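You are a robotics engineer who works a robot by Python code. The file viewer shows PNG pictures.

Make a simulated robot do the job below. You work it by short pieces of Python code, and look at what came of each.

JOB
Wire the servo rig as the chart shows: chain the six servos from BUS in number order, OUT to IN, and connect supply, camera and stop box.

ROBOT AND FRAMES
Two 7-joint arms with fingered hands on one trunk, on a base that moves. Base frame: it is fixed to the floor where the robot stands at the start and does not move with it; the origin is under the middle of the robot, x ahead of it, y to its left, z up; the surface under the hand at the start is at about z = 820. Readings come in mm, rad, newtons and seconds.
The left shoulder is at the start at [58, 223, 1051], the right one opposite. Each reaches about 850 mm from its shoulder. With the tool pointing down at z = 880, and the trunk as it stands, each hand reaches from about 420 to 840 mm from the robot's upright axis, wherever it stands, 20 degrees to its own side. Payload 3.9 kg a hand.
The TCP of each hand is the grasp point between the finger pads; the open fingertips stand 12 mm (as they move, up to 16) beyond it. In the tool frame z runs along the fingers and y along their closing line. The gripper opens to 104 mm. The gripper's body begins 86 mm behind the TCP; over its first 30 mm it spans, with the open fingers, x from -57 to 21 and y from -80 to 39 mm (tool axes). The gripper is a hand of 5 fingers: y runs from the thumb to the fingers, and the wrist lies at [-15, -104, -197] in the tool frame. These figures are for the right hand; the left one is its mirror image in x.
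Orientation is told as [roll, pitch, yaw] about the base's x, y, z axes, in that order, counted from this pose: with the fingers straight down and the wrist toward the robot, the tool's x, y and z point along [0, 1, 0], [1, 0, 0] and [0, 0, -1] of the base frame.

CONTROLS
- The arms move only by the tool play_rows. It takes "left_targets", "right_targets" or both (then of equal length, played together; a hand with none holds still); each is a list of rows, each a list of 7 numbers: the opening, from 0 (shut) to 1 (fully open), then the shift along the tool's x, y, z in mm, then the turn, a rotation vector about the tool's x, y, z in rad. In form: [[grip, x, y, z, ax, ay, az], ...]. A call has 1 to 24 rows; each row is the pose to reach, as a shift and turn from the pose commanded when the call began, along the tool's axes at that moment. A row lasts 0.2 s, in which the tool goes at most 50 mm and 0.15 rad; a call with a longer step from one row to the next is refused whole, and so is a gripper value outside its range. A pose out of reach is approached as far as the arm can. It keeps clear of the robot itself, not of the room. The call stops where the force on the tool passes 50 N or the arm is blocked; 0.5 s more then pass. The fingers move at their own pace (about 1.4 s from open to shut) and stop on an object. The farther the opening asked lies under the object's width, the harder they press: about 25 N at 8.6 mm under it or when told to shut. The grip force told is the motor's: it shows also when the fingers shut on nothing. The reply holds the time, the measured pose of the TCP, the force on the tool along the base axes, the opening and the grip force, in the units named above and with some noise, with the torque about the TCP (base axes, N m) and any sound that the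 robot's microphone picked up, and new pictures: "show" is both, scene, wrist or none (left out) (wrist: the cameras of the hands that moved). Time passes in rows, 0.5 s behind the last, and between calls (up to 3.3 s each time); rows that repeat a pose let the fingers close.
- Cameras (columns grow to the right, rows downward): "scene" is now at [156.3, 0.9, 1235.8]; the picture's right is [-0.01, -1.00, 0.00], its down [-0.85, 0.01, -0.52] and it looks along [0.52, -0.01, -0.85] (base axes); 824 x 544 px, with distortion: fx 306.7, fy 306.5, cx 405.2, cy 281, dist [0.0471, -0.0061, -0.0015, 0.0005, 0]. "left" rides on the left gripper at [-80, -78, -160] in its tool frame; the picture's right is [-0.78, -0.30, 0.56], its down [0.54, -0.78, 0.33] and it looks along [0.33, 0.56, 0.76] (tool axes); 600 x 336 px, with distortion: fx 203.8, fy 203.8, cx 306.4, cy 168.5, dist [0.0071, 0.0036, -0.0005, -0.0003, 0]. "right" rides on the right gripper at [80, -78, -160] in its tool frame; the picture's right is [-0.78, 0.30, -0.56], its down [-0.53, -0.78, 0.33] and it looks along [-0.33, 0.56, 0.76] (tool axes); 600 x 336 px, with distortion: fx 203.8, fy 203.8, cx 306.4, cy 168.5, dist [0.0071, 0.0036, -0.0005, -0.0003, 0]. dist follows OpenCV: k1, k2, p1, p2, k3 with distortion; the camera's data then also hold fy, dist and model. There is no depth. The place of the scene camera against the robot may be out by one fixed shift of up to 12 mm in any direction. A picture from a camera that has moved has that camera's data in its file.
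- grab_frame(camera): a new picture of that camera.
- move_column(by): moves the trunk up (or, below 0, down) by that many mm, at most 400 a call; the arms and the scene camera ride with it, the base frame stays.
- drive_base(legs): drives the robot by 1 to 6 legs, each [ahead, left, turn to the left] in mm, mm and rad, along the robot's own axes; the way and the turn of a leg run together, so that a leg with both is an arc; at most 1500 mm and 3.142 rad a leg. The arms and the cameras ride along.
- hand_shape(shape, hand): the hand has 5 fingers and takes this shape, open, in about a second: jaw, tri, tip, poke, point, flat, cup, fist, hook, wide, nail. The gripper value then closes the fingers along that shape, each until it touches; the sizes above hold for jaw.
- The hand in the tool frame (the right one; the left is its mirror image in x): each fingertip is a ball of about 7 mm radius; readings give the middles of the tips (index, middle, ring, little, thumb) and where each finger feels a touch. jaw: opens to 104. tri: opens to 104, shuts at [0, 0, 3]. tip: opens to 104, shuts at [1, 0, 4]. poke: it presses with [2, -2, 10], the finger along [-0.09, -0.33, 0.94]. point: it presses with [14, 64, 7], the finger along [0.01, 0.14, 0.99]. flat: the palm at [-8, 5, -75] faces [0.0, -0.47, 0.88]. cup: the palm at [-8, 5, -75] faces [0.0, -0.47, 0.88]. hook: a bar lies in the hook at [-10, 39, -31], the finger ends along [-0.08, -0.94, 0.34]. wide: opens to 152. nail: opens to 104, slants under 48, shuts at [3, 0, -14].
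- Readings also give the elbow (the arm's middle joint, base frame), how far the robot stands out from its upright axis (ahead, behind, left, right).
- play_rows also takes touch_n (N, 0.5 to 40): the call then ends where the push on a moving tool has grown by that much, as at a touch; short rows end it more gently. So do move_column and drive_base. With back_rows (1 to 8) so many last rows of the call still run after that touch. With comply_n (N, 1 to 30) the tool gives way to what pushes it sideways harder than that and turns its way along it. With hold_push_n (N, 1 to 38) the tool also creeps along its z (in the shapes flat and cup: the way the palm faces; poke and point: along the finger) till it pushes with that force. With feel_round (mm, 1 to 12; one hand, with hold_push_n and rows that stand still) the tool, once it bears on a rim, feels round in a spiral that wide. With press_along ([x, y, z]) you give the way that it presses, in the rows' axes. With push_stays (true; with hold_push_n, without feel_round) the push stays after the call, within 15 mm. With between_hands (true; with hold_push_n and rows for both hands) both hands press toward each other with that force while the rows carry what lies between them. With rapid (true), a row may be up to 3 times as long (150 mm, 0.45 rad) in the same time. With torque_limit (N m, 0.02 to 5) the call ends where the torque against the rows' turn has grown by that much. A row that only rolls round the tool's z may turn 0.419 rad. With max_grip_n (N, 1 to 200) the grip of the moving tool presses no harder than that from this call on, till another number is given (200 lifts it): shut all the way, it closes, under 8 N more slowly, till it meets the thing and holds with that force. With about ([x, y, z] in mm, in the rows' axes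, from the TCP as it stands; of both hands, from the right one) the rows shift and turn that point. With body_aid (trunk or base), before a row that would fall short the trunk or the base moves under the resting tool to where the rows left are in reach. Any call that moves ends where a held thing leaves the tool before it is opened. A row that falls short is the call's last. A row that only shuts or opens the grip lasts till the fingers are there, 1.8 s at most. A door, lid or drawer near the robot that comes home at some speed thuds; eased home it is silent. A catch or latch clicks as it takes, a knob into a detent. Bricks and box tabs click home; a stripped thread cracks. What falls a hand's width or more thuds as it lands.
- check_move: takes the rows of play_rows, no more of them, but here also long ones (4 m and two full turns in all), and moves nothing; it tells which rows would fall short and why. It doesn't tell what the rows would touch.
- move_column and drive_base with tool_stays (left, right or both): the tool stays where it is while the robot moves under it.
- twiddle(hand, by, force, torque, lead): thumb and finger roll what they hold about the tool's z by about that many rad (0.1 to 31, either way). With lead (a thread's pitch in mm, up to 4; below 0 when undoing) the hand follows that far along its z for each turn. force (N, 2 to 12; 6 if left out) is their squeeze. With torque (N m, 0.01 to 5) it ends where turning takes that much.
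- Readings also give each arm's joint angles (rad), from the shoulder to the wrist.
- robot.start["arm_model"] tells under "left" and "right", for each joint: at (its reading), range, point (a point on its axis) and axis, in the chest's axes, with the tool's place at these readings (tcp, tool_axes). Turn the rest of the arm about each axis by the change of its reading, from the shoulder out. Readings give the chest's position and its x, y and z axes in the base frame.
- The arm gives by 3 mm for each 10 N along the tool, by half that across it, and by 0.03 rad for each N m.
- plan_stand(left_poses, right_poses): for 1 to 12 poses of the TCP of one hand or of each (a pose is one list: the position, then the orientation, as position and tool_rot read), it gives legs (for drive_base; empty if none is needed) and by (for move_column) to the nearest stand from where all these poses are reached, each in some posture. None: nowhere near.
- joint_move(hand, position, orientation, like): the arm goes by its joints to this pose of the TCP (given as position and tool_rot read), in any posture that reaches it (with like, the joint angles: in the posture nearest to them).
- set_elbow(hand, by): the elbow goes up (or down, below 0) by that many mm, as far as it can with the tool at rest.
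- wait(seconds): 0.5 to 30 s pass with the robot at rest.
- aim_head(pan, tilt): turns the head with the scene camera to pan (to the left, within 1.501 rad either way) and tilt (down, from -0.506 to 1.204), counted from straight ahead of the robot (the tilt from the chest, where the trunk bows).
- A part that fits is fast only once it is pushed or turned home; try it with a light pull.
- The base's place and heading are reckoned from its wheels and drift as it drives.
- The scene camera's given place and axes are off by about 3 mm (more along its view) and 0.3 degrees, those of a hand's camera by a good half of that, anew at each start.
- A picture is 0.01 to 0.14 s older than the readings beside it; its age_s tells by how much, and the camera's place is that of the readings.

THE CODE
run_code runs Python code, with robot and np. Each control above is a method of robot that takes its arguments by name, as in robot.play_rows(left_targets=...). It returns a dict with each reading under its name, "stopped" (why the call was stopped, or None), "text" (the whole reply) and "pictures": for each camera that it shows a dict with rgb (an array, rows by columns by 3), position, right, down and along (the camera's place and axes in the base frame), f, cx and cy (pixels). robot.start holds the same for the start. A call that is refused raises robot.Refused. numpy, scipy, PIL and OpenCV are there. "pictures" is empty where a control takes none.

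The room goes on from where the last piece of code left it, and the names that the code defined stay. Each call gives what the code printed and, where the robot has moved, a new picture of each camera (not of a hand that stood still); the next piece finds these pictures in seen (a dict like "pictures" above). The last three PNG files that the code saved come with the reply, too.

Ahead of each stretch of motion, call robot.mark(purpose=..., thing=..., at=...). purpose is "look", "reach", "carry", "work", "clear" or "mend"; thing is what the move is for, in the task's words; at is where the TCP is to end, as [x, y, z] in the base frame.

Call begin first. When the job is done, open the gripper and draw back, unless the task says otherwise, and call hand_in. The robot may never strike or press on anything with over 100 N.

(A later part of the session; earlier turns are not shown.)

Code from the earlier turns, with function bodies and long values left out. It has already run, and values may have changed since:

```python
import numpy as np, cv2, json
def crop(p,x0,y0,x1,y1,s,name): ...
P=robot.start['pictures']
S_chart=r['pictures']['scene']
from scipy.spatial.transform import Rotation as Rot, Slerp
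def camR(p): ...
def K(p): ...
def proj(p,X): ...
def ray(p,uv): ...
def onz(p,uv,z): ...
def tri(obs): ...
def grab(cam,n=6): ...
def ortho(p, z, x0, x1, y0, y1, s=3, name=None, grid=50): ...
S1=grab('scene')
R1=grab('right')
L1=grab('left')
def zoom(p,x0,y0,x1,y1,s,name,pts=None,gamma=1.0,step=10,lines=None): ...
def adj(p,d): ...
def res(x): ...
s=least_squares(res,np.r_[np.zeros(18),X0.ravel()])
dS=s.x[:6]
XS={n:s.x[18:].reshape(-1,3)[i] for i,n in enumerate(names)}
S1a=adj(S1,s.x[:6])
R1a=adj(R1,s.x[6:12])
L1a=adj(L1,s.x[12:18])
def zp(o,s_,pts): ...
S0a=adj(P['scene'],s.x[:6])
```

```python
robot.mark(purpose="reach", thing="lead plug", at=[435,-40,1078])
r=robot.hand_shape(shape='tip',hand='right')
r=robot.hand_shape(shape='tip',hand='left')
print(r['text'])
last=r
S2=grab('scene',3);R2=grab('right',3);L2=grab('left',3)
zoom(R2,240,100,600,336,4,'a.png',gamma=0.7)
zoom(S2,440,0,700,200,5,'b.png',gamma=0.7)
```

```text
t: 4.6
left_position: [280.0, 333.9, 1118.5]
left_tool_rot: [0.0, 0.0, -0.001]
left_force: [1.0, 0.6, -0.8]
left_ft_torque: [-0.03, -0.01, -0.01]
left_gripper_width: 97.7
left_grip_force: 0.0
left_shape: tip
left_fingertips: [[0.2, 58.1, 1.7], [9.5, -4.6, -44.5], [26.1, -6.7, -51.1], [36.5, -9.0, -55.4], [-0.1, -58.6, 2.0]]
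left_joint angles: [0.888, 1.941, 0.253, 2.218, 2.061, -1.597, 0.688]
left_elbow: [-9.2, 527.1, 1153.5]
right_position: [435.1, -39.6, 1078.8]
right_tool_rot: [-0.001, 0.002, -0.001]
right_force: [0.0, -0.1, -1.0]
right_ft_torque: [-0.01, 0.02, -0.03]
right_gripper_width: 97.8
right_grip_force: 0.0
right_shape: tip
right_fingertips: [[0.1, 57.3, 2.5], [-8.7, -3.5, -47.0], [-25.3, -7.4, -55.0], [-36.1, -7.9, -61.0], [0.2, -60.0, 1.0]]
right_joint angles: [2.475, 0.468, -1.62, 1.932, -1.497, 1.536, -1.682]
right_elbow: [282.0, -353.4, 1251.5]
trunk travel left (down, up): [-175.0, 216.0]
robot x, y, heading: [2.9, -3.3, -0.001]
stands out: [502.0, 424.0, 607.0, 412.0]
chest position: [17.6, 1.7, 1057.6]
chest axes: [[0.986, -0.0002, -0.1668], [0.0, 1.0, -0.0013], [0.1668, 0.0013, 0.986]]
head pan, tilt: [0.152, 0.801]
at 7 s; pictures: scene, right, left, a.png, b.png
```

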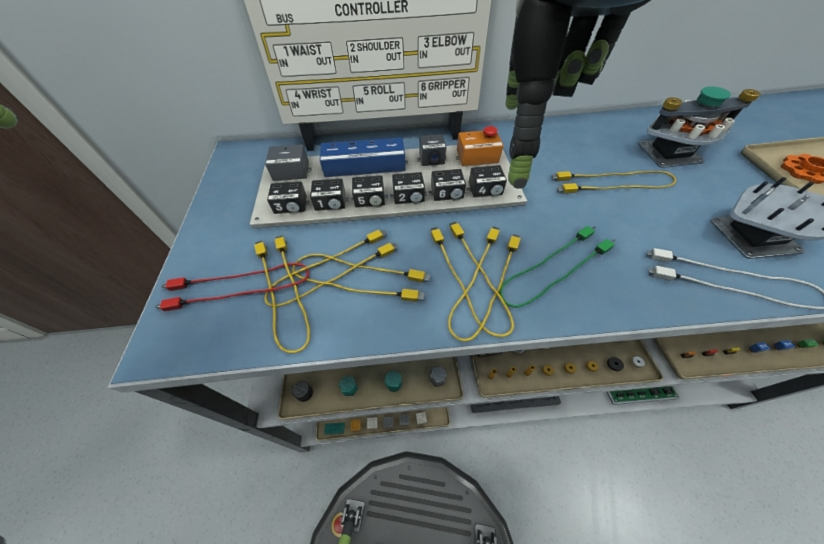

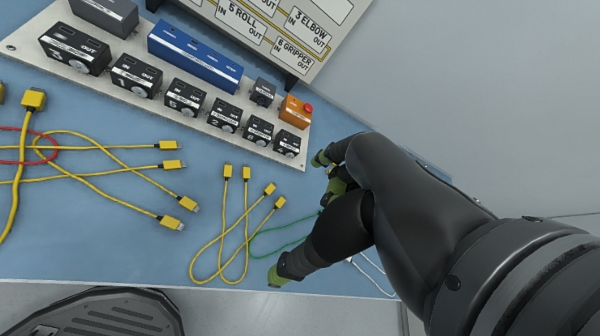

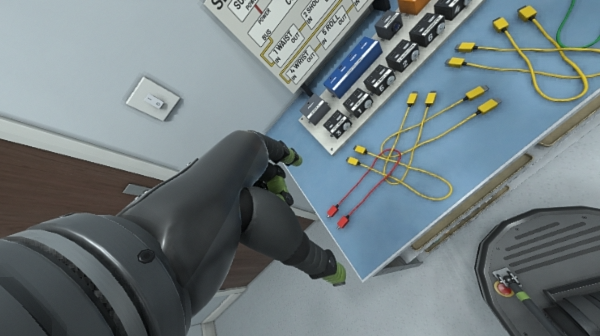

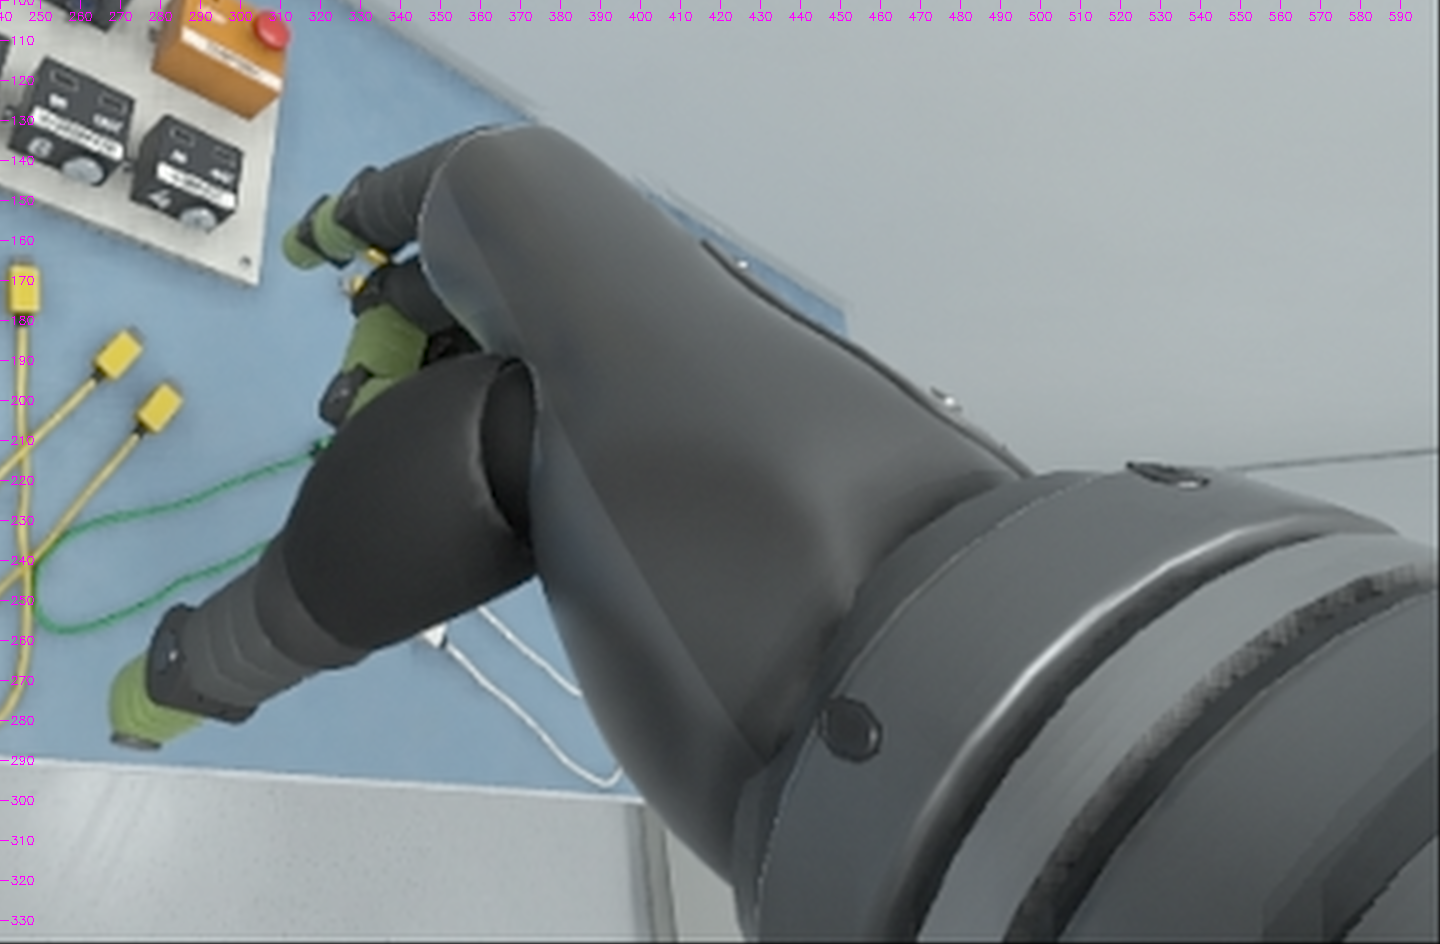

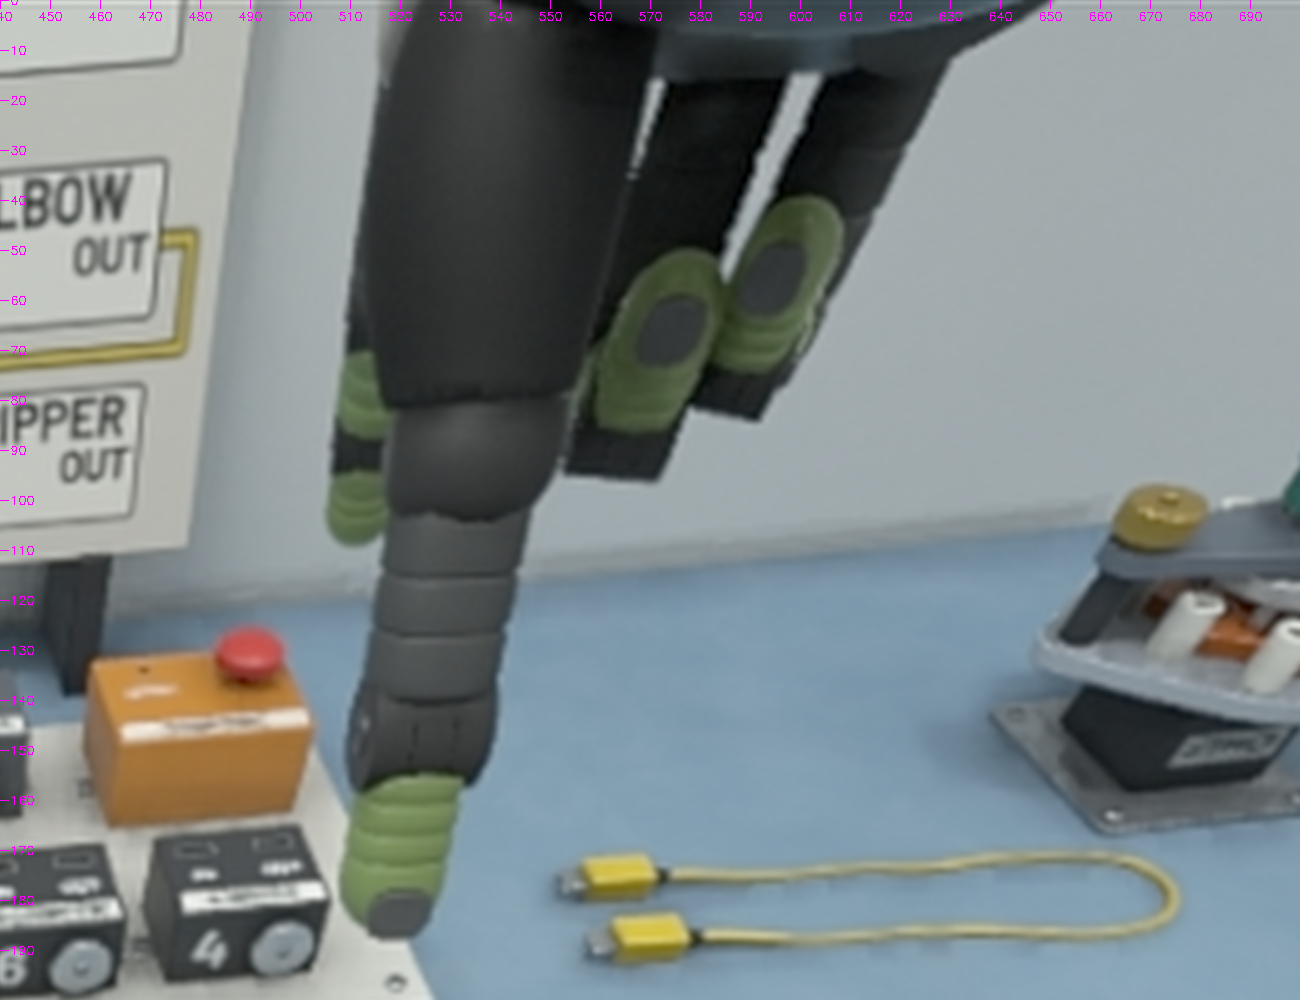

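```python
R0=np.array([[0,1,0],[1,0,0],[0,0,-1.]]).T
def rpy2R(r): return Rot.from_euler('xyz',r).as_matrix()@R0
def R2rpy(Rm): return Rot.from_matrix(Rm@R0.T).as_euler('xyz')
def pose(r,h): return np.array(r[h+'_position'],float),rpy2R(r[h+'_tool_rot'])
S2a=adj(S2,dS)
pr,Rr=pose(last,'right')
print('tips px',proj(S2a,pr+np.array(last['right_fingertips'])@Rr.T))
for uv in [(572,96),(553,94),(593,84),(601,70),(612,42),(629,12)]:
    d=ray(S2a,uv)[0]; o=(S2a['position']-pr)@Rr; dd=d@Rr
    print(uv,[ (o+dd*(y-o[1])/dd[1]).round(0) for y in (10,25,40)])
AM=robot.start['arm_model']
def chest(r): return np.array(r['chest position'],float),np.array(r['chest axes'],float).T
def fk(h,q,ch):
    m=AM[h]; T=np.eye(3); t=np.zeros(3); pts=[];axs=[]
    for i in range(7):
        a=np.array(m['axis'][i]);a=a/np.linalg.norm(a); p=np.array(m['point'][i])
        pts.append(T@p+t); axs.append(T@a)
        Ri=Rot.from_rotvec(a*(q[i]-m['at'][i])).as_matrix()
        t=T@(p-Ri@p)+t; T=T@Ri
    c,C=ch
    return c+C@(T@np.array(m['tcp'])+t), C@T@np.array(m['tool_axes']).T, c+np.array(pts)@C.T, np.array(axs)@C.T
ch=chest(last)
for h in('left','right'):
    p,Rm,pts,axs=fk(h,last[h+'_joint angles'],ch); print(p,R2rpy(Rm),pts)
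    p,Rm,pts,axs=fk(h,last[h+'_joint angles'],(ch[0],ch[1].T)); print(p,R2rpy(Rm))
# chart geometry
Sc=adj(S_chart,dS)
print(tri([(S1a,(281.5,123.5)),(L1a,(290+20/7,653/7))]))
print(tri([(S1a,(477.5,109)),(R1a,(140+1185/7,10+520/7))]))
```

```text
tips px [[514.67 103.49]
 [549.05  74.08]
 [578.86  63.75]
 [600.11  53.68]
 [520.98 177.82]]
(572, 96) [array([-35.,  10., -27.]), array([-40.,  25., -20.]), array([-44.,  40., -13.])]
(553, 94) [array([-20.,  10., -28.]), array([-24.,  25., -21.]), array([-28.,  40., -14.])]
(593, 84) [array([-47.,  10., -35.]), array([-52.,  25., -29.]), array([-57.,  40., -23.])]
(601, 70) [array([-48.,  10., -45.]), array([-53.,  25., -39.]), array([-59.,  40., -33.])]
(612, 42) [array([-47.,  10., -61.]), array([-52.,  25., -57.]), array([-57.,  40., -52.])]
(629, 12) [array([-49.,  10., -77.]), array([-54.,  25., -73.]), array([-60.,  40., -69.])]
[ 279.57  334.18 1120.72] [ 0. -0.  0.] [[  56.78  153.89 1051.59]
 [  56.8   223.39 1051.59]
 [  33.25  315.03 1078.3 ]
 [  -9.95  526.93 1156.88]
 [  51.33  479.33 1218.03]
 [ 174.98  348.97 1317.93]
 [ 208.14  348.97 1274.01]]
[ 244.02  333.96 1204.21] [ 0.   -0.34  0.  ]
[ 432.99  -39.86 1080.34] [-0.  0. -0.] [[  56.71 -153.21 1051.59]
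 [  56.79 -222.71 1051.57]
 [ 121.73 -267.1  1110.49]
 [ 280.57 -352.69 1253.38]
 [ 306.16 -258.68 1270.07]
 [ 328.66  -54.48 1277.75]
 [ 361.77  -54.54 1233.79]]
[ 402.42  -40.02 1215.6 ] [ 0.   -0.33 -0.  ]
(array([754.35, 374.07, 891.92]), [array([ 0.07, -0.45]), array([0.12, 0.27])])
(array([852.38, -27.39, 892.48]), [array([ 0.3 , -0.12]), array([-0.22, -0.08])])
at 7 s; pictures: none, as the robot has not moved
```

```python
from scipy.optimize import minimize
DIM={'Y':dict(L=24,W=14,H=11,nl=8,nw=12,nh=4.5,bl=7),'R':dict(L=24,W=14,H=11,nl=9,nw=5,nh=5,bl=7),
     'G':dict(L=24,W=14,H=11,nl=9,nw=3,nh=3,bl=7),'W':dict(L=24,W=14,H=11,nl=8,nw=8,nh=3,bl=7)}
def boxfaces(x0,x1,w,h):
    c=np.array([[x,y,z] for x in(x0,x1) for y in(-w/2,w/2) for z in(-h/2,h/2)])
    F=[([0,1,3,2],[-1,0,0]),([4,5,7,6],[1,0,0]),([0,1,5,4],[0,-1,0]),([2,3,7,6],[0,1,0]),([0,2,6,4],[0,0,-1]),([1,3,7,5],[0,0,1])]
    return [(c[i],np.array(n,float)) for i,n in F]
ang=np.linspace(0,2*np.pi,10,endpoint=False)
def cone(x0,x1,r0,r1): return np.r_[np.c_[np.full(10,x0),r0*np.cos(ang),r0*np.sin(ang)],np.c_[np.full(10,x1),r1*np.cos(ang),r1*np.sin(ang)]]
def plugpolys(cam,c,Rp,d):
    # plug frame: x toward nose, y width, z thickness; origin body centre. returns far-to-near (label,uv)
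    e=(cam['position']-c)@Rp; L=d['L']
    def faces(F,l0): return [(l0+i,proj(cam,c+q@Rp.T)) for i,(q,n) in enumerate(F) if n@(e-q[0])>0]
    def hull(q,l):
        uv=proj(cam,c+q@Rp.T); return [(l,uv[cv2.convexHull(uv.astype(np.float32),returnPoints=False).ravel()])]
    body=faces(boxfaces(-L/2,L/2,d['W'],d['H']),1); nose=faces(boxfaces(L/2,L/2+d['nl'],d['nw'],d['nh']),7)
    boot=hull(cone(-L/2,-L/2-d['bl'],3.6,2.4),13); cord=hull(cone(-L/2-d['bl'],-L/2-d['bl']-12,1.8,1.8),14)
    if e[0]>L/2: return cord+boot+body+nose
    if e[0]<-L/2-d['bl']: return nose+body+boot+cord
    if e[0]<-L/2: return nose+body+cord+boot
    return cord+boot+nose+body
class View:
    def __init__(s,cam,c,Rp,d,m=3,mask=None,sig=0.7):
        s.cam=cam; s.sig=sig; uv=np.vstack([q for l,q in plugpolys(cam,c,Rp,d) if l!=14])
        Hh,Ww=cam['rgb'].shape[:2]
        s.x0,s.y0=np.maximum(np.floor(uv.min(0)-m-1),0).astype(int); s.x1,s.y1=np.minimum(np.ceil(uv.max(0)+m+2),[Ww,Hh]).astype(int)
        s.I=cam.get('f32',cam['rgb'])[s.y0:s.y1,s.x0:s.x1].astype(float); s.h,s.w=s.I.shape[:2]
        M=np.zeros((s.h,s.w),np.uint8); cv2.fillConvexPoly(M,cv2.convexHull(np.round(uv-[s.x0,s.y0]).astype(np.int32)),1)
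        M=cv2.dilate(M,cv2.getStructuringElement(cv2.MORPH_ELLIPSE,(2*m+1,2*m+1)))>0
        if mask is not None: M&=mask[s.y0:s.y1,s.x0:s.x1]
        s.M=M; Y,X=np.mgrid[:s.h,:s.w]; s.X=(X/s.w-.5)[M]; s.Y=(Y/s.h-.5)[M]
        I=s.I[M]; s.T=np.c_[I.mean(1)*0.7,I[:,0]-I[:,2],I[:,1]-(I[:,0]+I[:,2])/2]
    def res(s,c,Rp,d,ss=8):
        lab=np.zeros((s.h*ss,s.w*ss),np.uint8)
        for l,q in plugpolys(s.cam,c,Rp,d):
            q=((q-[s.x0,s.y0]+.5)*ss-.5); m_=q.mean(0); 
            cv2.fillConvexPoly(lab,np.round(q*16).astype(np.int32),int(l),cv2.LINE_8,4)
        B=[]
        for l in np.unique(lab):
            a=cv2.resize((lab==l).astype(np.float32),(s.w,s.h),interpolation=cv2.INTER_AREA)
            a=cv2.GaussianBlur(a,(0,0),s.sig)[s.M]; B.append(a)
            if l==0: B+= [a*s.X,a*s.Y]
        B=np.array(B).T.astype(float); co=np.linalg.solve(B.T@B+1e-3*np.eye(B.shape[1]),B.T@s.T)
        return (B@co-s.T).ravel()
def gn(f,x0,h,it=8,c=12.):
    x=np.array(x0,float); h=np.array(h,float)*np.ones(len(x)); cost=lambda r:np.sum(np.log1p((r/c)**2)); r=f(x)
    for k in range(it):
        J=np.array([(f(x+np.eye(len(x))[i]*h[i])-f(x-np.eye(len(x))[i]*h[i]))/2 for i in range(len(x))]).T
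        w=1/(1+(r/c)**2); A=J.T@(J*w[:,None]); st=-np.linalg.solve(A+1e-4*np.trace(A)/len(x)*np.eye(len(x)),J.T@(w*r))*h
        best=None
        for a in(2,1,.4):
            rn=f(x+a*st)
            if cost(rn)<cost(r) and (best is None or cost(rn)<cost(best[1])): best=(a,rn)
        if best is None: break
        x=x+best[0]*st; r=best[1]
        if np.max(np.abs(st/h))<0.05: break
    return x,np.sqrt(np.mean(r**2))
Rz=lambda a:Rot.from_euler('z',a).as_matrix()
PL={'A1':(520,135,-52),'A2':(492,109,-54),'B1':(445,51,-94),'B2':(408,56,-91),'C1':(465,322,33),'C2':(481,293,29),'D1':(535,25,23),'D2':(552,-8,27),'E1':(548,-70,-13),'E2':(533,-104,-12),'R1':(381,423,104),'R2':(346,409,106),'G1':(573,-222,-47),'G2':(546,-247,-46),'F1':(728,-207,98),'F2':(692,-214,98),'W1':(540,-331,80),'W2':(502,-325,80)}
kind=lambda n:{'R':'R','G':'G','W':'W'}.get(n[0],'Y')
use={'A1':(S1a,R1a,L1a),'A2':(S1a,R1a,L1a),'B1':(S1a,R1a,L1a),'B2':(S1a,R1a,L1a),'C2':(S1a,R1a,L1a),'D1':(S1a,R1a,L1a),'E1':(S1a,R1a)}
for n,cams in use.items():
    x=np.array([PL[n][0],PL[n][1],834,np.radians(PL[n][2]),24,14,11,8,12,4.5])
    for rep in range(2):
        mk=lambda x:(x[:3],Rz(x[3]),dict(L=x[4],W=x[5],H=x[6],nl=x[7],nw=x[8],nh=x[9],bl=7))
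        V=[View(c,*mk(x)) for c in cams]
        x,e=gn(lambda x:np.concatenate([v.res(*mk(x)) for v in V]),x,[.4,.4,.4,.03,.5,.5,.5,.5,.5,.5])
    print(n,x[:3],np.degrees(x[3]).round(1),x[4:],e)
```

```text
A1 [520.41 135.41 832.76] -50.0 [25.1  14.94  9.78  7.38 13.38  5.71] 6.540667061284385
A2 [492.05 109.78 833.49] -49.3 [24.86 14.98  9.68  7.23 12.8   4.69] 6.665630279193437
B1 [445.93  51.52 833.41] -96.0 [24.97 15.    9.24  8.1  12.69  1.83] 5.863794718210295
B2 [407.95  56.59 833.83] -89.2 [24.99 15.16  8.87  8.   12.5   0.58] 6.061647808700101
C2 [481.01 293.05 833.96] 28.5 [23.74 14.76 10.15  5.91 11.41  6.64] 7.133644895485587
D1 [534.51  26.   833.19] 25.1 [24.69 14.75 10.31  6.5  11.98  8.2 ] 6.013614261502925
E1 [547.88 -69.08 833.28] -16.4 [24.85 15.27  9.72  6.22 11.64  7.15] 6.048583923163902
at 7 s; pictures: none, as the robot has not moved
```

```python
for k in DIM: DIM[k].update(L=24.6,W=14.7,H=10)
def fitflat(cams,x,y,a,k,z=833.3,freez=False,masks=None):
    v=np.array([x,y,np.radians(a)]+([z] if freez else []),float)
    mk=lambda v:(np.array([v[0],v[1],v[3] if freez else z]),Rz(v[2]),DIM[k])
    for rep in range(2):
        V=[View(c,*mk(v),mask=None if masks is None else masks[i]) for i,c in enumerate(cams)]
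        v,e=gn(lambda v:np.concatenate([w.res(*mk(v)) for w in V]),v,[.4,.4,.03,.4][:len(v)])
    return np.r_[mk(v)[0],np.degrees(v[2])],e
PF={}
for n,(x,y,a) in PL.items():
    cams=use.get(n,(S1a,L1a) if n in('C1','R1','R2') else (S1a,S0a))
    PF[n],e=fitflat(cams,x,y,a,kind(n)); print(n,PF[n],round(e,1))
from scipy.interpolate import splprep,splev
def clen(px):
    t,u=splprep(np.array(px,float).T/2,s=0); q=np.array(splev(np.linspace(0,1,300),t)); return np.linalg.norm(np.diff(q,axis=1),axis=0).sum().round()
print('A',clen([(738,587),(640,678),(537,755),(490,812),(490,855),(525,873),(585,838),(655,773),(735,692),(790,640)]))
print('B',clen([(896,701),(735,692),(650,668),(590,662),(540,695),(538,742),(590,768),(655,773),(760,787),(886,782)]))
print('C',clen([(413,698),(488,812),(525,873),(570,975),(625,1007),(664,968),(630,890),(585,838),(535,760),(468,663)]))
print('D',clen([(1003,563),(1045,660),(1097,750),(1145,855),(1195,880),(1233,840),(1195,738),(1140,645),(1075,527)]))
print('E',clen([(1170,537),(1137,645),(1097,750),(1053,850),(1095,907),(1145,855),(1172,790),(1195,738),(1241,568)]))
print('F',clen([(358,334),(500,313),(650,286),(705,292),(714,335),(670,378),(520,390),(370,406)]))
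print('W',clen([(603,732),(720,763),(830,778),(910,785),(941,830),(905,871),(830,868),(720,838),(590,804)]))
```

```text
A1 [520.1  135.26 833.3  -50.45] 6.7
A2 [492.08 109.83 833.3  -49.57] 6.7
B1 [445.93  51.58 833.3  -96.23] 6.0
B2 [408.01  56.6  833.3  -89.35] 6.2
C1 [464.75 322.37 833.3   33.17] 6.5
C2 [481.31 293.49 833.3   28.65] 7.5
D1 [534.56  25.96 833.3   24.85] 6.0
D2 [552.45  -7.22 833.3   28.44] 6.1
E1 [547.85 -69.08 833.3  -16.53] 6.3
E2 [ 533.5  -103.26  833.3   -14.42] 7.0
R1 [379.86 423.49 833.3  108.94] 6.2
R2 [344.69 410.09 833.3  110.7 ] 5.8
G1 [ 571.64 -222.5   833.3   -47.24] 4.0
G2 [ 544.16 -247.6   833.3   -47.89] 4.0
F1 [ 726.06 -206.27  833.3   101.08] 10.1
F2 [ 689.52 -213.01  833.3   102.  ] 8.3
W1 [ 536.24 -329.    833.3    79.7 ] 5.6
W2 [ 499.54 -322.29  833.3    79.61] 6.0
A 390.0
B 391.0
C 406.0
D 399.0
E 397.0
F 384.0
W 377.0
at 7 s; pictures: none, as the robot has not moved
```

```python
U0={'3I':0,'3O':30,'1I':75,'1O':105,'5I':150,'5O':180,'2I':225,'2O':255,'6I':300,'6O':330,'4I':375,'4O':405}
A=np.array([[1,u] for u in U0.values()],float); Bm=np.array([XS[n] for n in U0])
co=np.linalg.lstsq(A,Bm,rcond=None)[0]; print(co,np.linalg.norm(co[1]),(Bm-A@co).round(1))
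eu=co[1].copy(); eu[2]=0; eu/=np.linalg.norm(eu); ev=np.array([-eu[1],eu[0],0]); psi=np.arctan2(ev[1],ev[0]); print(np.degrees(psi))
O=co[0]+co[1]*200-eu*200; O[2]=872.4
for n in XS: print(n,((XS[n]-O)@np.array([eu,ev,[0,0,1]]).T).round(1))
EZ=np.array([0,0,1.])
def toolR(head,tilt,low,h):
    # fingers point along heading (deg), tilted from vertical by tilt; low = 'index' or 'little' side underneath
    a=np.array([np.cos(np.radians(head)),np.sin(np.radians(head)),0]); t=np.radians(tilt)
    z=a*np.sin(t)-EZ*np.cos(t); up=a*np.cos(t)+EZ*np.sin(t)
    x=up*(1 if low=='little' else -1)*(1 if h=='right' else -1)
    return np.array([x,np.cross(z,x),z]).T
def ikstep(h,q,p,Rm,ch,it=30):
    lo,hi=np.array(AM[h]['range']).T; q=np.array(q,float)
    for k in range(it):
        pp,RR,pts,axs=fk(h,q,ch); e=np.r_[(p-pp)/300,Rot.from_matrix(Rm@RR.T).as_rotvec()]
        if np.linalg.norm(e)<1e-3: break
        J=np.r_[np.cross(axs,pp-pts).T/300,axs.T]; Jp=J.T@np.linalg.inv(J@J.T+1e-3*np.eye(6))
        m=(q-(lo+hi)/2)/((hi-lo)/2); g=-0.05*m**5
        dq=Jp@e+(np.eye(7)-Jp@J)@g; dq*=min(1,0.3/np.abs(dq).max()); q=np.clip(q+dq,lo+.03,hi-.03)
    return q,np.linalg.norm(e)
def simpath(h,q,W,ch):
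    for (p0,Ra),(p1,Rb) in zip(W[:-1],W[1:]):
        rv=Rot.from_matrix(Rb@Ra.T).as_rotvec(); worst=0
        for t in np.linspace(0,1,16)[1:]:
            q,e=ikstep(h,q,p0+(p1-p0)*t,Rot.from_rotvec(rv*t).as_matrix()@Ra,ch); worst=max(worst,e)
        print('  turn',np.degrees(np.linalg.norm(rv)).round(),'q',q,'err',round(worst,3),'elbow',fk(h,q,ch)[2][3].round())
    return q
SK={n:O+eu*u for n,u in U0.items()}
for n in('sup','cP','BUS','cV','cS','cam','stop'): SK[n]=XS[n].copy()
PS=np.degrees(psi)
for h,n,sk in[('left','A1','1O'),('left','A2','2I'),('left','B1','5O'),('left','E1','4O'),('right','D1','2O'),('right','C1','1I'),('right','F1','4I'),('right','R1','sup')]:
    for low,t in(('little',30),('index',50)):
        print(h,n,sk,low)
        W=[pose(last,h),(PF[n][:3],toolR(PF[n][3],t,low,h)),(SK[sk]+EZ*20,toolR(PS,90-t,'index' if low=='little' else 'little',h))]
        simpath(h,last[h+'_joint angles'],W,ch)
```

```text
[[583.13 325.71 872.82]
 [  0.24  -0.97  -0.  ]] 0.9973147231470043 [[ 0.7  0.  -0.5]
 [-0.   0.   0.1]
 [ 0.4  0.1 -0.2]
 [-0.   0.3 -0. ]
 [ 0.  -0.1 -0.1]
 [-0.9 -0.2  0.7]
 [-1.4 -0.4  1.2]
 [ 0.8 -0.2 -0.7]
 [ 0.1 -0.2 -0.1]
 [-0.6  0.4  0.7]
 [ 0.6 -0.1 -0.5]
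 [ 0.5  0.3 -0.5]]
14.087936716724238
3I [ 0.7  0.7 -0.1]
3O [30.4 -0.   0.4]
1I [75.3  0.4  0.1]
1O [105.    0.    0.2]
5I [150.2  -0.    0. ]
5O [180.   -0.9   0.8]
2I [224.9  -1.5   1.2]
2O [255.2   0.7  -0.7]
6I [300.    0.   -0.2]
6O [329.1  -0.5   0.5]
4I [374.8   0.6  -0.7]
4O [404.3   0.5  -0.8]
sup [  5.4 110.3   5.9]
cP [ 99.2 109.8   6.1]
BUS [138.4 109.6   6.2]
cV [177.9 109.    6.5]
cS [217.5 109.1   6.3]
cam [302.2 113.6   3.1]
stop [377.  107.3   7.3]
scR [446.3 -44.6 -33.1]
scL [-42.  -43.5 -33.3]
FL [-53.2 -54.7 -35.4]
FR [457.5 -57.  -33.1]
left A1 1O little
  turn 49.0 q [-0.93  2.53  0.81  2.19  0.72 -1.14  2.76] err 0.001 elbow [ 309.  399. 1166.]
  turn 136.0 q [-0.67  2.41  0.39  1.99 -0.43 -0.43  1.29] err 0.0 elbow [ 254.  437. 1204.]
left A1 1O index
  turn 144.0 q [ 0.84  0.55 -0.34  1.6   1.72 -1.62 -2.13] err 0.0 elbow [248. 390. 843.]
  turn 136.0 q [ 2.19  0.31 -2.27  1.62  1.31 -1.63 -2.97] err 0.04 elbow [ 348.  308. 1178.]
left A2 2I little
  turn 50.0 q [-1.06  2.54  0.98  2.27  0.72 -1.34  2.77] err 0.093 elbow [ 323.  396. 1135.]
  turn 136.0 q [-0.99  2.54  0.86  1.88  0.17 -0.57  0.68] err 0.044 elbow [ 316.  397. 1152.]
left A2 2I index
  turn 143.0 q [ 0.81  0.63 -0.44  1.75  1.76 -1.47 -2.04] err 0.008 elbow [233. 409. 846.]
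  turn 136.0 q [ 2.09 -0.02 -2.21  1.25  1.42 -1.69 -2.97] err 0.107 elbow [ 368.  201. 1153.]
left B1 5O little
  turn 31.0 q [-0.98  2.4   0.87  2.26  0.62 -0.63  2.15] err 0.029 elbow [ 293.  432. 1143.]
  turn 109.0 q [-0.85  2.5   0.66  1.94 -0.04 -0.51  0.93] err 0.0 elbow [ 294.  409. 1181.]
left B1 5O index
  turn 174.0 q [-1.12  2.54  0.92  1.38  2.83 -1.43  2.97] err 0.316 elbow [ 327.  397. 1117.]
  turn 109.0 q [-1.12  2.54  1.32  1.56  1.07 -1.97  2.97] err 0.593 elbow [ 327.  394. 1125.]
left E1 4O little
  turn 79.0 q [-1.12  2.54  1.35  1.82  1.17 -1.91  2.97] err 1.108 elbow [ 327.  394. 1125.]
  turn 158.0 q [-1.12  2.54  1.17  1.66  0.38 -0.81  0.48] err 1.381 elbow [ 328.  395. 1122.]
left E1 4O index
  turn 114.0 q [-1.12  2.54  1.05  1.85  0.38 -0.27  0.32] err 0.435 elbow [ 328.  396. 1120.]
  turn 158.0 q [-1.12  2.54  1.24  1.33 -1.73  1.98  0.48] err 1.742 elbow [ 328.  394. 1123.]
right D1 2O little
  turn 71.0 q [ 1.99 -0.01 -2.01  1.69 -2.    1.62 -0.09] err 0.0 elbow [ 376. -200. 1125.]
  turn 172.0 q [ 1.96  0.31 -2.05  1.52 -2.67  0.13 -2.97] err 0.462 elbow [ 368. -306. 1113.]
right D1 2O index
  turn 122.0 q [ 2.03  0.51 -2.21  1.85 -2.71  0.01 -2.97] err 0.0 elbow [ 342. -367. 1124.]
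  turn 172.0 q [ 2.3  -0.32 -2.54  0.36 -2.83 -1.86 -2.97] err 2.038 elbow [ 326. -110. 1202.]
right C1 1I little
  turn 64.0 q [ 1.65 -0.37 -1.7   0.89 -2.3   1.84 -0.39] err 0.918 elbow [ 353.  -85. 1023.]
  turn 167.0 q [ 2.01 -0.18 -2.11  1.26 -2.73  0.27 -2.62] err 0.891 elbow [ 367. -146. 1126.]
right C1 1I index
  turn 129.0 q [ 2.   -0.32 -2.14  1.33 -2.65  0.08 -2.67] err 0.0 elbow [ 355. -103. 1119.]
  turn 167.0 q [ 2.33 -0.33 -2.54  0.36 -2.83 -1.83 -2.97] err 2.05 elbow [ 319. -105. 1209.]
right F1 4I little
  turn 32.0 q [ 1.49  0.51 -1.11  0.74 -1.44  0.99 -2.97] err 0.165 elbow [ 344. -368.  987.]
  turn 122.0 q [ 1.51  0.53 -1.22  1.4  -1.57  0.62 -2.97] err 1.669 elbow [ 343. -373.  994.]
right F1 4I index
  turn 170.0 q [ 1.73  0.3  -1.76  0.36 -0.61  1.86 -0.26] err 0.558 elbow [ 375. -301. 1045.]
  turn 122.0 q [ 2.06  0.02 -2.12  1.31 -2.    1.44 -0.21] err 0.52 elbow [ 371. -213. 1145.]
right R1 sup little
  turn 35.0 q [ 1.61 -0.37 -1.64  1.1  -2.31  0.98 -1.41] err 0.511 elbow [ 352.  -85. 1011.]
  turn 117.0 q [ 1.64 -0.37 -0.81  0.12 -1.47  0.49 -2.97] err 2.37 elbow [ 357.  -90. 1035.]
right R1 sup index
  turn 163.0 q [ 1.56 -0.37 -1.55  0.36 -0.7   1.54  0.38] err 1.12 elbow [ 350.  -85. 1001.]
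  turn 117.0 q [ 1.82 -0.37 -2.03  0.36 -1.98  1.71 -0.36] err 1.722 elbow [ 355.  -87. 1067.]
at 7 s; pictures: none, as the robot has not moved
```

```python
def rod(a,t):
    Kx=np.array([[0,-a[2],a[1]],[a[2],0,-a[0]],[-a[1],a[0],0]]); return np.eye(3)+np.sin(t)*Kx+(1-np.cos(t))*Kx@Kx
def cr(a,b): return np.array([a[1]*b[2]-a[2]*b[1],a[2]*b[0]-a[0]*b[2],a[0]*b[1]-a[1]*b[0]])
def sp1(w,u,v):
    u=u-w*(w@u); v=v-w*(w@v); return np.arctan2(w@cr(u,v),u@v)
def sp2(w1,w2,u,v):
    c=w1@w2; al=(c*(w2@u)-w1@v)/(c*c-1); be=(c*(w1@v)-w2@u)/(c*c-1); n=cr(w1,w2)
    g=(u@u-al*al-be*be-2*al*be*c)/(n@n)
    if g<0: return []
    return [(sp1(w1,z,v),sp1(w2,u,z)) for z in (al*w1+be*w2+sg*np.sqrt(g)*n for sg in(1,-1))]
wrap=lambda a:(a+np.pi)%(2*np.pi)-np.pi
MD={}
for h in AM:
    m=AM[h]; ax=np.array(m['axis']); ax/=np.linalg.norm(ax,axis=1,keepdims=True); pt=np.array(m['point']); Rt=np.array(m['tool_axes']).T
    u_,s_,v_=np.linalg.svd(Rt); Rt=u_@v_
    qs=np.linspace(*m['range'][3],200); ds=np.array([np.linalg.norm(pt[3]+rod(ax[3],q-m['at'][3])@(pt[5]-pt[3])-pt[1]) for q in qs]); i0=ds.argmax()
    MD[h]=dict(ax=ax,pt=pt,Rt=Rt,wt=Rt.T@(pt[5]-m['tcp']),at=np.array(m['at']),lo=np.array(m['range'])[:,0],hi=np.array(m['range'])[:,1],qs=qs[i0:][::-1],ds=ds[i0:][::-1])
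def ikall(h,p,Rm,ch,n=40):
    m=MD[h]; ax,pt,at=m['ax'],m['pt'],m['at']; c,C=ch; Rc=C.T@Rm; w=C.T@(p-c)+Rc@m['wt']-pt[1]; d=np.linalg.norm(w)
    if d>m['ds'][-1]-5 or d<m['ds'][0]: return []
    q4=np.interp(d,m['ds'],m['qs']); R4=rod(ax[3],q4-at[3]); w0=pt[3]+R4@(pt[5]-pt[3])-pt[1]; out=[]
    for q3 in np.linspace(m['lo'][2],m['hi'][2],n):
        R3=rod(ax[2],q3-at[2])
        for t1,t2 in sp2(ax[0],ax[1],R3@w0,w):
            q1=wrap(t1+at[0]-1)+1;q2=wrap(t2+at[1]-1)+1
            if not(m['lo'][0]<q1<m['hi'][0] and m['lo'][1]<q2<m['hi'][1]): continue
            T=rod(ax[0],t1)@rod(ax[1],t2)@R3; el=c+C@(pt[1]+T@(pt[3]-pt[1])); Rw=(T@R4).T@Rc@m['Rt'].T
            for t5,t6 in sp2(ax[4],ax[5],ax[6],Rw@ax[6]):
                R7=(rod(ax[4],t5)@rod(ax[5],t6)).T@Rw; t7=sp1(ax[6],ax[5],R7@ax[5])
                q=np.array([q1,q2,q3,q4,wrap(t5+at[4]),wrap(t6+at[5]),wrap(t7+at[6])])
                mg=np.minimum(q-m['lo'],m['hi']-q).min()
                if mg>0: out.append((q,mg,el))
    return out
def branches(h,p,Rm,ch,zmin=930):
    S=[s for s in ikall(h,p,Rm,ch) if s[2][2]>zmin]; o=[]
    for sg in(1,-1):
        T=[s for s in S if s[0][5]*sg>0 and s[0][2]*(1)<3]
        if T: b=max(T,key=lambda s:s[1]); o.append('%s m%.2f el%s n%d'%(b[0].round(1),b[1],b[2].round(-1).astype(int),len(T)))
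    return ' | '.join(o)
for h in('left','right'):
    print('=====',h)
    for n in('3I','1O','2I','6I','4O','sup','BUS','cam','stop'):
        print(n,'B',branches(h,SK[n]+EZ*15,toolR(PS,60,'index',h),ch))
        print(n,'A',branches(h,SK[n]+EZ*15,toolR(PS,40,'little',h),ch))
    for n in('A1','B2','C1','D1','E1','R2','G1','F1','W1'):
        print(n,'B',branches(h,PF[n][:3],toolR(PF[n][3],30,'little',h),ch))
        print(n,'A',branches(h,PF[n][:3],toolR(PF[n][3],50,'index',h),ch))
```

```text
===== left
3I B [ 1.8  1.4 -1.8  2.  -2.1  0.3  2.4] m0.55 el[ 140  540 1050] n27 | [ 1.9  1.4 -1.9  2.   1.  -0.3 -0.7] m0.55 el[ 140  540 1060] n29
3I A [ 2.1  0.7 -2.2  1.8 -2.1  1.7  0. ] m0.30 el[ 310  420 1140] n10 | [ 1.7  0.8 -1.6  1.8  0.8 -2.   3. ] m0.04 el[ 300  440 1050] n1
1O B [ 1.   1.  -0.9  2.  -2.4  0.7  2.4] m0.49 el[210 490 940] n10 | [ 2.   1.1 -2.   2.   0.4 -0.4  0.1] m0.52 el[ 230  500 1080] n19
1O A [ 2.1  0.4 -2.2  1.6 -1.9  1.7  0.1] m0.29 el[ 350  320 1150] n6 | [ 2.3  0.2 -2.4  1.6  1.4 -1.5 -3. ] m0.03 el[ 340  280 1200] n2
2I B [ 1.3  0.7 -1.1  1.9 -2.6  0.9  2.7] m0.23 el[290 420 940] n5 | [ 1.9  0.7 -1.9  1.9  0.3 -0.6  0.2] m0.63 el[ 310  430 1080] n13
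2I A [ 2.1 -0.  -2.2  1.2 -1.8  1.7  0.1] m0.29 el[ 370  200 1140] n6
6I B [ 1.4  0.5 -1.2  1.7 -2.7  0.9  2.8] m0.15 el[340 360 950] n6 | [ 1.8  0.5 -1.8  1.7  0.4 -0.7  0.2] m0.77 el[ 350  370 1060] n10
6I A [ 1.9 -0.2 -2.   0.9 -1.9  1.8 -0.1] m0.19 el[ 370  140 1100] n7 | [ 1.7 -0.2 -1.6  0.9  0.8 -2.   2.9] m0.03 el[ 380  150 1050] n2
4O B [ 1.9  0.2 -1.9  1.4 -2.7  0.7 -2.8] m0.17 el[ 380  260 1080] n8 | [ 1.6  0.2 -1.5  1.4  0.4 -0.8 -0.1] m0.61 el[ 380  270 1000] n10
4O A 
sup B [ 1.6  1.1 -1.5  1.5 -1.4  0.3  1.7] m1.02 el[ 220  510 1030] n29 | [ 1.6  1.1 -1.5  1.5  1.7 -0.3 -1.5] m1.02 el[ 220  510 1030] n25
sup A [ 2.   0.5 -2.   1.3 -2.2  1.6 -0.3] m0.45 el[ 340  380 1110] n11 | [ 1.7  0.6 -1.6  1.3  0.7 -1.7  2.7] m0.29 el[ 340  390 1050] n13
BUS B [ 1.3  0.8 -1.1  1.5 -2.1  0.6  2.2] m0.73 el[290 440 970] n14 | [ 1.6  0.8 -1.5  1.5  1.  -0.4 -0.7] m1.01 el[ 290  450 1020] n17
BUS A [ 1.9  0.2 -2.   1.  -2.   1.6 -0.3] m0.40 el[ 380  260 1100] n11 | [ 1.7  0.2 -1.6  1.   0.7 -1.8  2.7] m0.24 el[ 380  280 1050] n15
cam B [ 1.5  0.4 -1.2  1.2 -2.4  0.6  2.5] m0.44 el[360 320 970] n9 | [ 1.6  0.4 -1.5  1.2  0.7 -0.5 -0.4] m0.80 el[ 360  330 1010] n12
cam A 
stop B [ 1.6  0.2 -1.4  1.  -2.5  0.6  2.6] m0.38 el[ 380  260 1000] n11 | [ 1.6  0.2 -1.5  1.   0.7 -0.5 -0.4] m0.58 el[ 380  260 1020] n13
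stop A 
A1 B [ 2.1  0.7 -2.2  2.2 -2.4  1.2 -0.5] m0.32 el[ 310  420 1130] n12 | [ 2.1  0.7 -2.2  2.2  0.7 -1.2  2.6] m0.32 el[ 310  420 1130] n12
A1 A [ 1.6  0.9 -1.6  1.6 -0.6  1.   0.6] m0.92 el[ 260  480 1020] n17 | [ 1.2  0.9 -1.   1.6  2.1 -1.2 -2.3] m0.72 el[250 460 940] n10
B2 B [ 2.3  0.6 -2.4  2.4 -2.7  0.8 -0.6] m0.08 el[ 300  410 1180] n13 | [ 2.3  0.6 -2.4  2.4  0.4 -0.8  2.6] m0.08 el[ 300  410 1180] n13
B2 A [ 1.7  0.7 -1.8  1.6 -0.5  1.3  0.4] m0.69 el[ 320  420 1040] n12 | [ 1.3  0.7 -1.2  1.6  2.3 -1.5 -2.6] m0.45 el[300 420 960] n8
C1 B [ 2.2  0.6 -2.3  2.  -1.7  1.8  0.4] m0.23 el[ 310  410 1150] n6 | [ 2.2  0.6 -2.3  2.   1.4 -1.8 -2.7] m0.23 el[ 310  410 1150] n6
C1 A [ 0.1  1.3 -0.1  2.4 -2.6  0.9  2.9] m0.12 el[ 60 530 950] n13 | [ 2.2  1.5 -2.4  2.4  0.3 -0.7  0.2] m0.12 el[  90  550 1060] n29
D1 B [ 2.  -0.2 -2.2  1.2 -1.4  1.8  0.3] m0.17 el[ 360  130 1130] n4 | [ 2.  -0.2 -2.2  1.2  1.7 -1.8 -2.8] m0.16 el[ 360  130 1130] n4
D1 A [ 2.   0.3 -2.2  2.1 -2.8  1.1 -2.3] m0.10 el[ 360  320 1130] n8 | [ 1.9  0.4 -2.   2.1  0.4 -1.1  0.7] m0.44 el[ 360  340 1100] n8
E1 B [ 1.9 -0.2 -1.9  1.4 -2.   1.8 -0.1] m0.23 el[ 370  150 1090] n6 | [ 1.8 -0.1 -1.8  1.4  1.  -1.9  3. ] m0.05 el[ 380  160 1060] n2
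E1 A [ 1.4  0.5 -1.4  1.8 -2.2  0.7  2.4] m0.60 el[340 360 950] n6 | [ 1.7  0.5 -1.8  1.8  0.9 -0.4 -0.4] m0.71 el[ 360  350 1040] n9
R2 B [-0.9  2.3  0.6  1.7 -1.   1.8  1.1] m0.22 el[ 250  470 1150] n12 | [-0.9  2.3  0.6  1.7  2.1 -1.8 -2.1] m0.22 el[ 250  470 1150] n11
R2 A [-0.7  2.4  0.3  2.4 -2.2  1.7 -1.4] m0.07 el[ 260  440 1200] n5 | [-0.7  2.4  0.3  2.4  0.9 -1.7  1.7] m0.07 el[ 260  440 1200] n5
G1 B [ 1.5 -0.4 -1.5  1.  -2.6  1.6 -0.8] m0.02 el[ 350   80 1000] n4 | [ 1.5 -0.4 -1.5  1.   0.5 -1.6  2.3] m0.02 el[ 350   80 1000] n4
G1 A [ 1.5 -0.  -1.5  1.  -1.   0.7  1.1] m0.39 el[380 200 990] n11 | [ 1.5 -0.  -1.5  1.   2.2 -0.7 -2.1] m0.39 el[380 200 990] n9
F1 B 
F1 A 
W1 B 
W1 A 
===== right
3I B [ 1.6 -0.3 -1.5  1.  -2.4  0.5  2.7] m0.09 el[ 360 -100 1000] n7 | [ 1.6 -0.3 -1.5  1.   0.7 -0.5 -0.5] m0.09 el[ 360 -100 1000] n8
3I A 
1O B [ 1.5 -0.  -1.4  1.3 -2.4  0.6  2.5] m0.39 el[ 370 -200  970] n7 | [ 1.6  0.  -1.5  1.3  0.7 -0.5 -0.5] m0.41 el[ 380 -200 1000] n10
1O A 
2I B [ 1.5  0.3 -1.4  1.5 -2.2  0.5  2.3] m0.69 el[ 370 -300  980] n9 | [ 1.6  0.3 -1.5  1.5  1.  -0.5 -0.7] m0.72 el[ 370 -300 1000] n10
2I A [ 1.6 -0.3 -1.5  0.9 -2.6  1.8 -0.5] m0.09 el[ 360 -100 1030] n6 | [ 1.6 -0.3 -1.5  0.9  0.6 -1.8  2.7] m0.09 el[ 360 -100 1030] n8
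6I B [ 1.6  0.5 -1.5  1.5 -1.9  0.4  2.1] m0.88 el[ 350 -360 1010] n11 | [ 1.6  0.5 -1.5  1.5  1.2 -0.4 -1. ] m0.88 el[ 350 -360 1010] n11
6I A [ 1.8 -0.1 -1.8  1.2 -2.3  1.7 -0.3] m0.31 el[ 380 -170 1070] n9 | [ 1.7 -0.1 -1.6  1.2  0.7 -1.8  2.8] m0.24 el[ 380 -180 1050] n12
4O B [ 1.6  0.7 -1.5  1.5 -1.3  0.4  1.5] m1.05 el[ 320 -410 1010] n13 | [ 1.5  0.7 -1.4  1.5  1.7 -0.5 -1.6] m1.05 el[ 320 -410  990] n9
4O A [ 2.   0.1 -2.   1.4 -2.1  1.5 -0.3] m0.53 el[ 380 -250 1130] n10 | [ 1.7  0.2 -1.6  1.4  0.7 -1.7  2.7] m0.30 el[ 380 -270 1050] n11
sup B 
sup A 
BUS B [ 1.6 -0.2 -1.5  0.6 -1.4  0.4  1.5] m0.18 el[ 370 -130 1020] n16 | [ 1.6 -0.2 -1.5  0.6  1.8 -0.4 -1.6] m0.18 el[ 370 -130 1020] n14
BUS A 
cam B [ 1.6  0.1 -1.5  0.8 -1.   0.5  1.2] m0.54 el[ 380 -250 1020] n17 | [ 1.6  0.1 -1.5  0.8  2.1 -0.5 -2. ] m0.54 el[ 380 -250 1020] n15
cam A 
stop B [ 1.6  0.3 -1.5  0.8 -0.9  0.6  1. ] m0.67 el[ 380 -290 1020] n20 | [ 1.6  0.3 -1.4  0.8  2.1 -0.6 -2.1] m0.67 el[ 370 -290 1010] n17
stop A 
A1 B 
A1 A [ 1.7 -0.3 -1.8  1.4 -2.6  1.7 -2.4] m0.14 el[ 370 -120 1030] n4 | [ 1.4 -0.2 -1.5  1.4  0.2 -1.8  0.5] m0.16 el[ 350 -120  950] n5
B2 B 
B2 A 
C1 B 
C1 A [ 1.5 -0.2 -1.5  1.3 -2.1  0.6  2.3] m0.22 el[ 360 -140  970] n5 | [ 1.5 -0.2 -1.5  1.3  1.1 -0.6 -0.8] m0.22 el[ 360 -140  970] n7
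D1 B [ 2.  -0.  -2.   1.7 -2.   1.6 -0.1] m0.37 el[ 370 -200 1130] n7 | [ 1.8  0.1 -1.8  1.7  0.9 -1.8  2.9] m0.08 el[ 380 -220 1060] n3
D1 A [ 1.7  0.6 -1.8  1.8 -1.7  0.3  2.1] m0.67 el[ 330 -400 1040] n10 | [ 1.7  0.6 -1.8  1.8  1.4 -0.3 -1. ] m0.67 el[ 330 -400 1040] n10
E1 B [ 2.  -0.1 -2.2  1.4 -1.5  1.7  0.2] m0.27 el[ 370 -180 1140] n5 | [ 2.  -0.1 -2.2  1.4  1.6 -1.7 -2.9] m0.09 el[ 370 -180 1140] n5
E1 A [ 1.7  0.7 -1.8  2.1 -2.8  0.9 -2.9] m0.09 el[ 320 -420 1030] n5 | [ 1.9  0.6 -2.   2.1  0.3 -0.9  0.5] m0.41 el[ 330 -400 1090] n10
R2 B 
R2 A 
G1 B [ 2.   0.1 -2.3  1.2 -1.4  1.8  0.3] m0.21 el[ 370 -250 1130] n4 | [ 2.   0.1 -2.3  1.2  1.8 -1.8 -2.8] m0.16 el[ 370 -250 1130] n4
G1 A [ 2.1  0.7 -2.3  2.1 -2.8  1.1 -2.3] m0.10 el[ 300 -430 1130] n12 | [ 1.9  0.8 -2.   2.1  0.4 -1.2  0.7] m0.43 el[ 290 -450 1080] n12
F1 B [ 1.8 -0.1  2.2  0.7  1.9  1.2  2.3] m0.30 el[ 380 -200 1080] n18 | [ 1.6  0.5 -1.5  0.7  2.1 -0.9 -0. ] m0.71 el[ 350 -380 1020] n33
F1 A 
W1 B [ 1.8  1.4 -1.8  1.9 -1.7  0.6 -2.2] m0.66 el[ 140 -540 1050] n36 | [ 1.8  1.4 -1.8  1.9  1.4 -0.6  0.9] m0.66 el[ 140 -540 1050] n35
W1 A
at 7 s; pictures: none, as the robot has not moved
```

```python
def bestq(h,p,Rm,ch,sg=None,near=None,wn=0.15,zmin=950):
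    S=[s for s in ikall(h,p,Rm,ch,80) if s[2][2]>zmin and (sg is None or s[0][5]*sg>0) and s[0][1]<1.75]
    if not S: return None
    return max(S,key=lambda s:min(s[1],.6)-(0 if near is None else wn*np.linalg.norm(s[0]-near)))
Rg=toolR(PF['A1'][3],30,'little','left'); pg=PF['A1'][:3]
b=bestq('left',pg+EZ*110,Rg,ch,-1); print(b)
q0=np.array(last['left_joint angles'])
for t in np.linspace(0,1,9):
    p,Rm,pts,_=fk('left',q0+(b[0]-q0)*t,ch); print(p.round(),pts[3].round(),pts[5].round(),(p+Rm@[-80,-78,-160]).round())
print(R2rpy(Rg))
```

```text
(array([ 2.49,  0.66, -2.24,  2.19,  1.08, -1.12,  2.52]), np.float64(0.31950106679001866), array([ 261.39,  412.31, 1225.16]))
[ 280.  334. 1121.] [ -10.  527. 1157.] [ 175.  349. 1318.] [ 202.  254. 1281.]
[ 320.  337. 1093.] [  15.  544. 1108.] [ 208.  385. 1280.] [ 251.  290. 1269.]
[ 364.  316. 1065.] [  57.  551. 1072.] [ 250.  391. 1242.] [ 304.  301. 1250.]
[ 406.  274. 1041.] [ 107.  548. 1055.] [ 294.  367. 1211.] [ 354.  283. 1229.]
[ 439.  220. 1020.] [ 161.  535. 1057.] [ 330.  320. 1188.] [ 396.  241. 1210.]
[463. 167. 999.] [ 208.  513. 1080.] [ 353.  263. 1169.] [ 423.  186. 1189.]
[479. 128. 976.] [ 244.  485. 1119.] [ 363.  208. 1150.] [ 438.  135. 1166.]
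[497. 115. 954.] [ 262.  451. 1169.] [ 366.  169. 1127.] [ 445.  101. 1141.]
[520. 135. 943.] [ 261.  412. 1225.] [ 368.  155. 1107.] [ 453.   94. 1122.]
[-0.52 -0.    0.69]
at 7 s; pictures: none, as the robot has not moved
```

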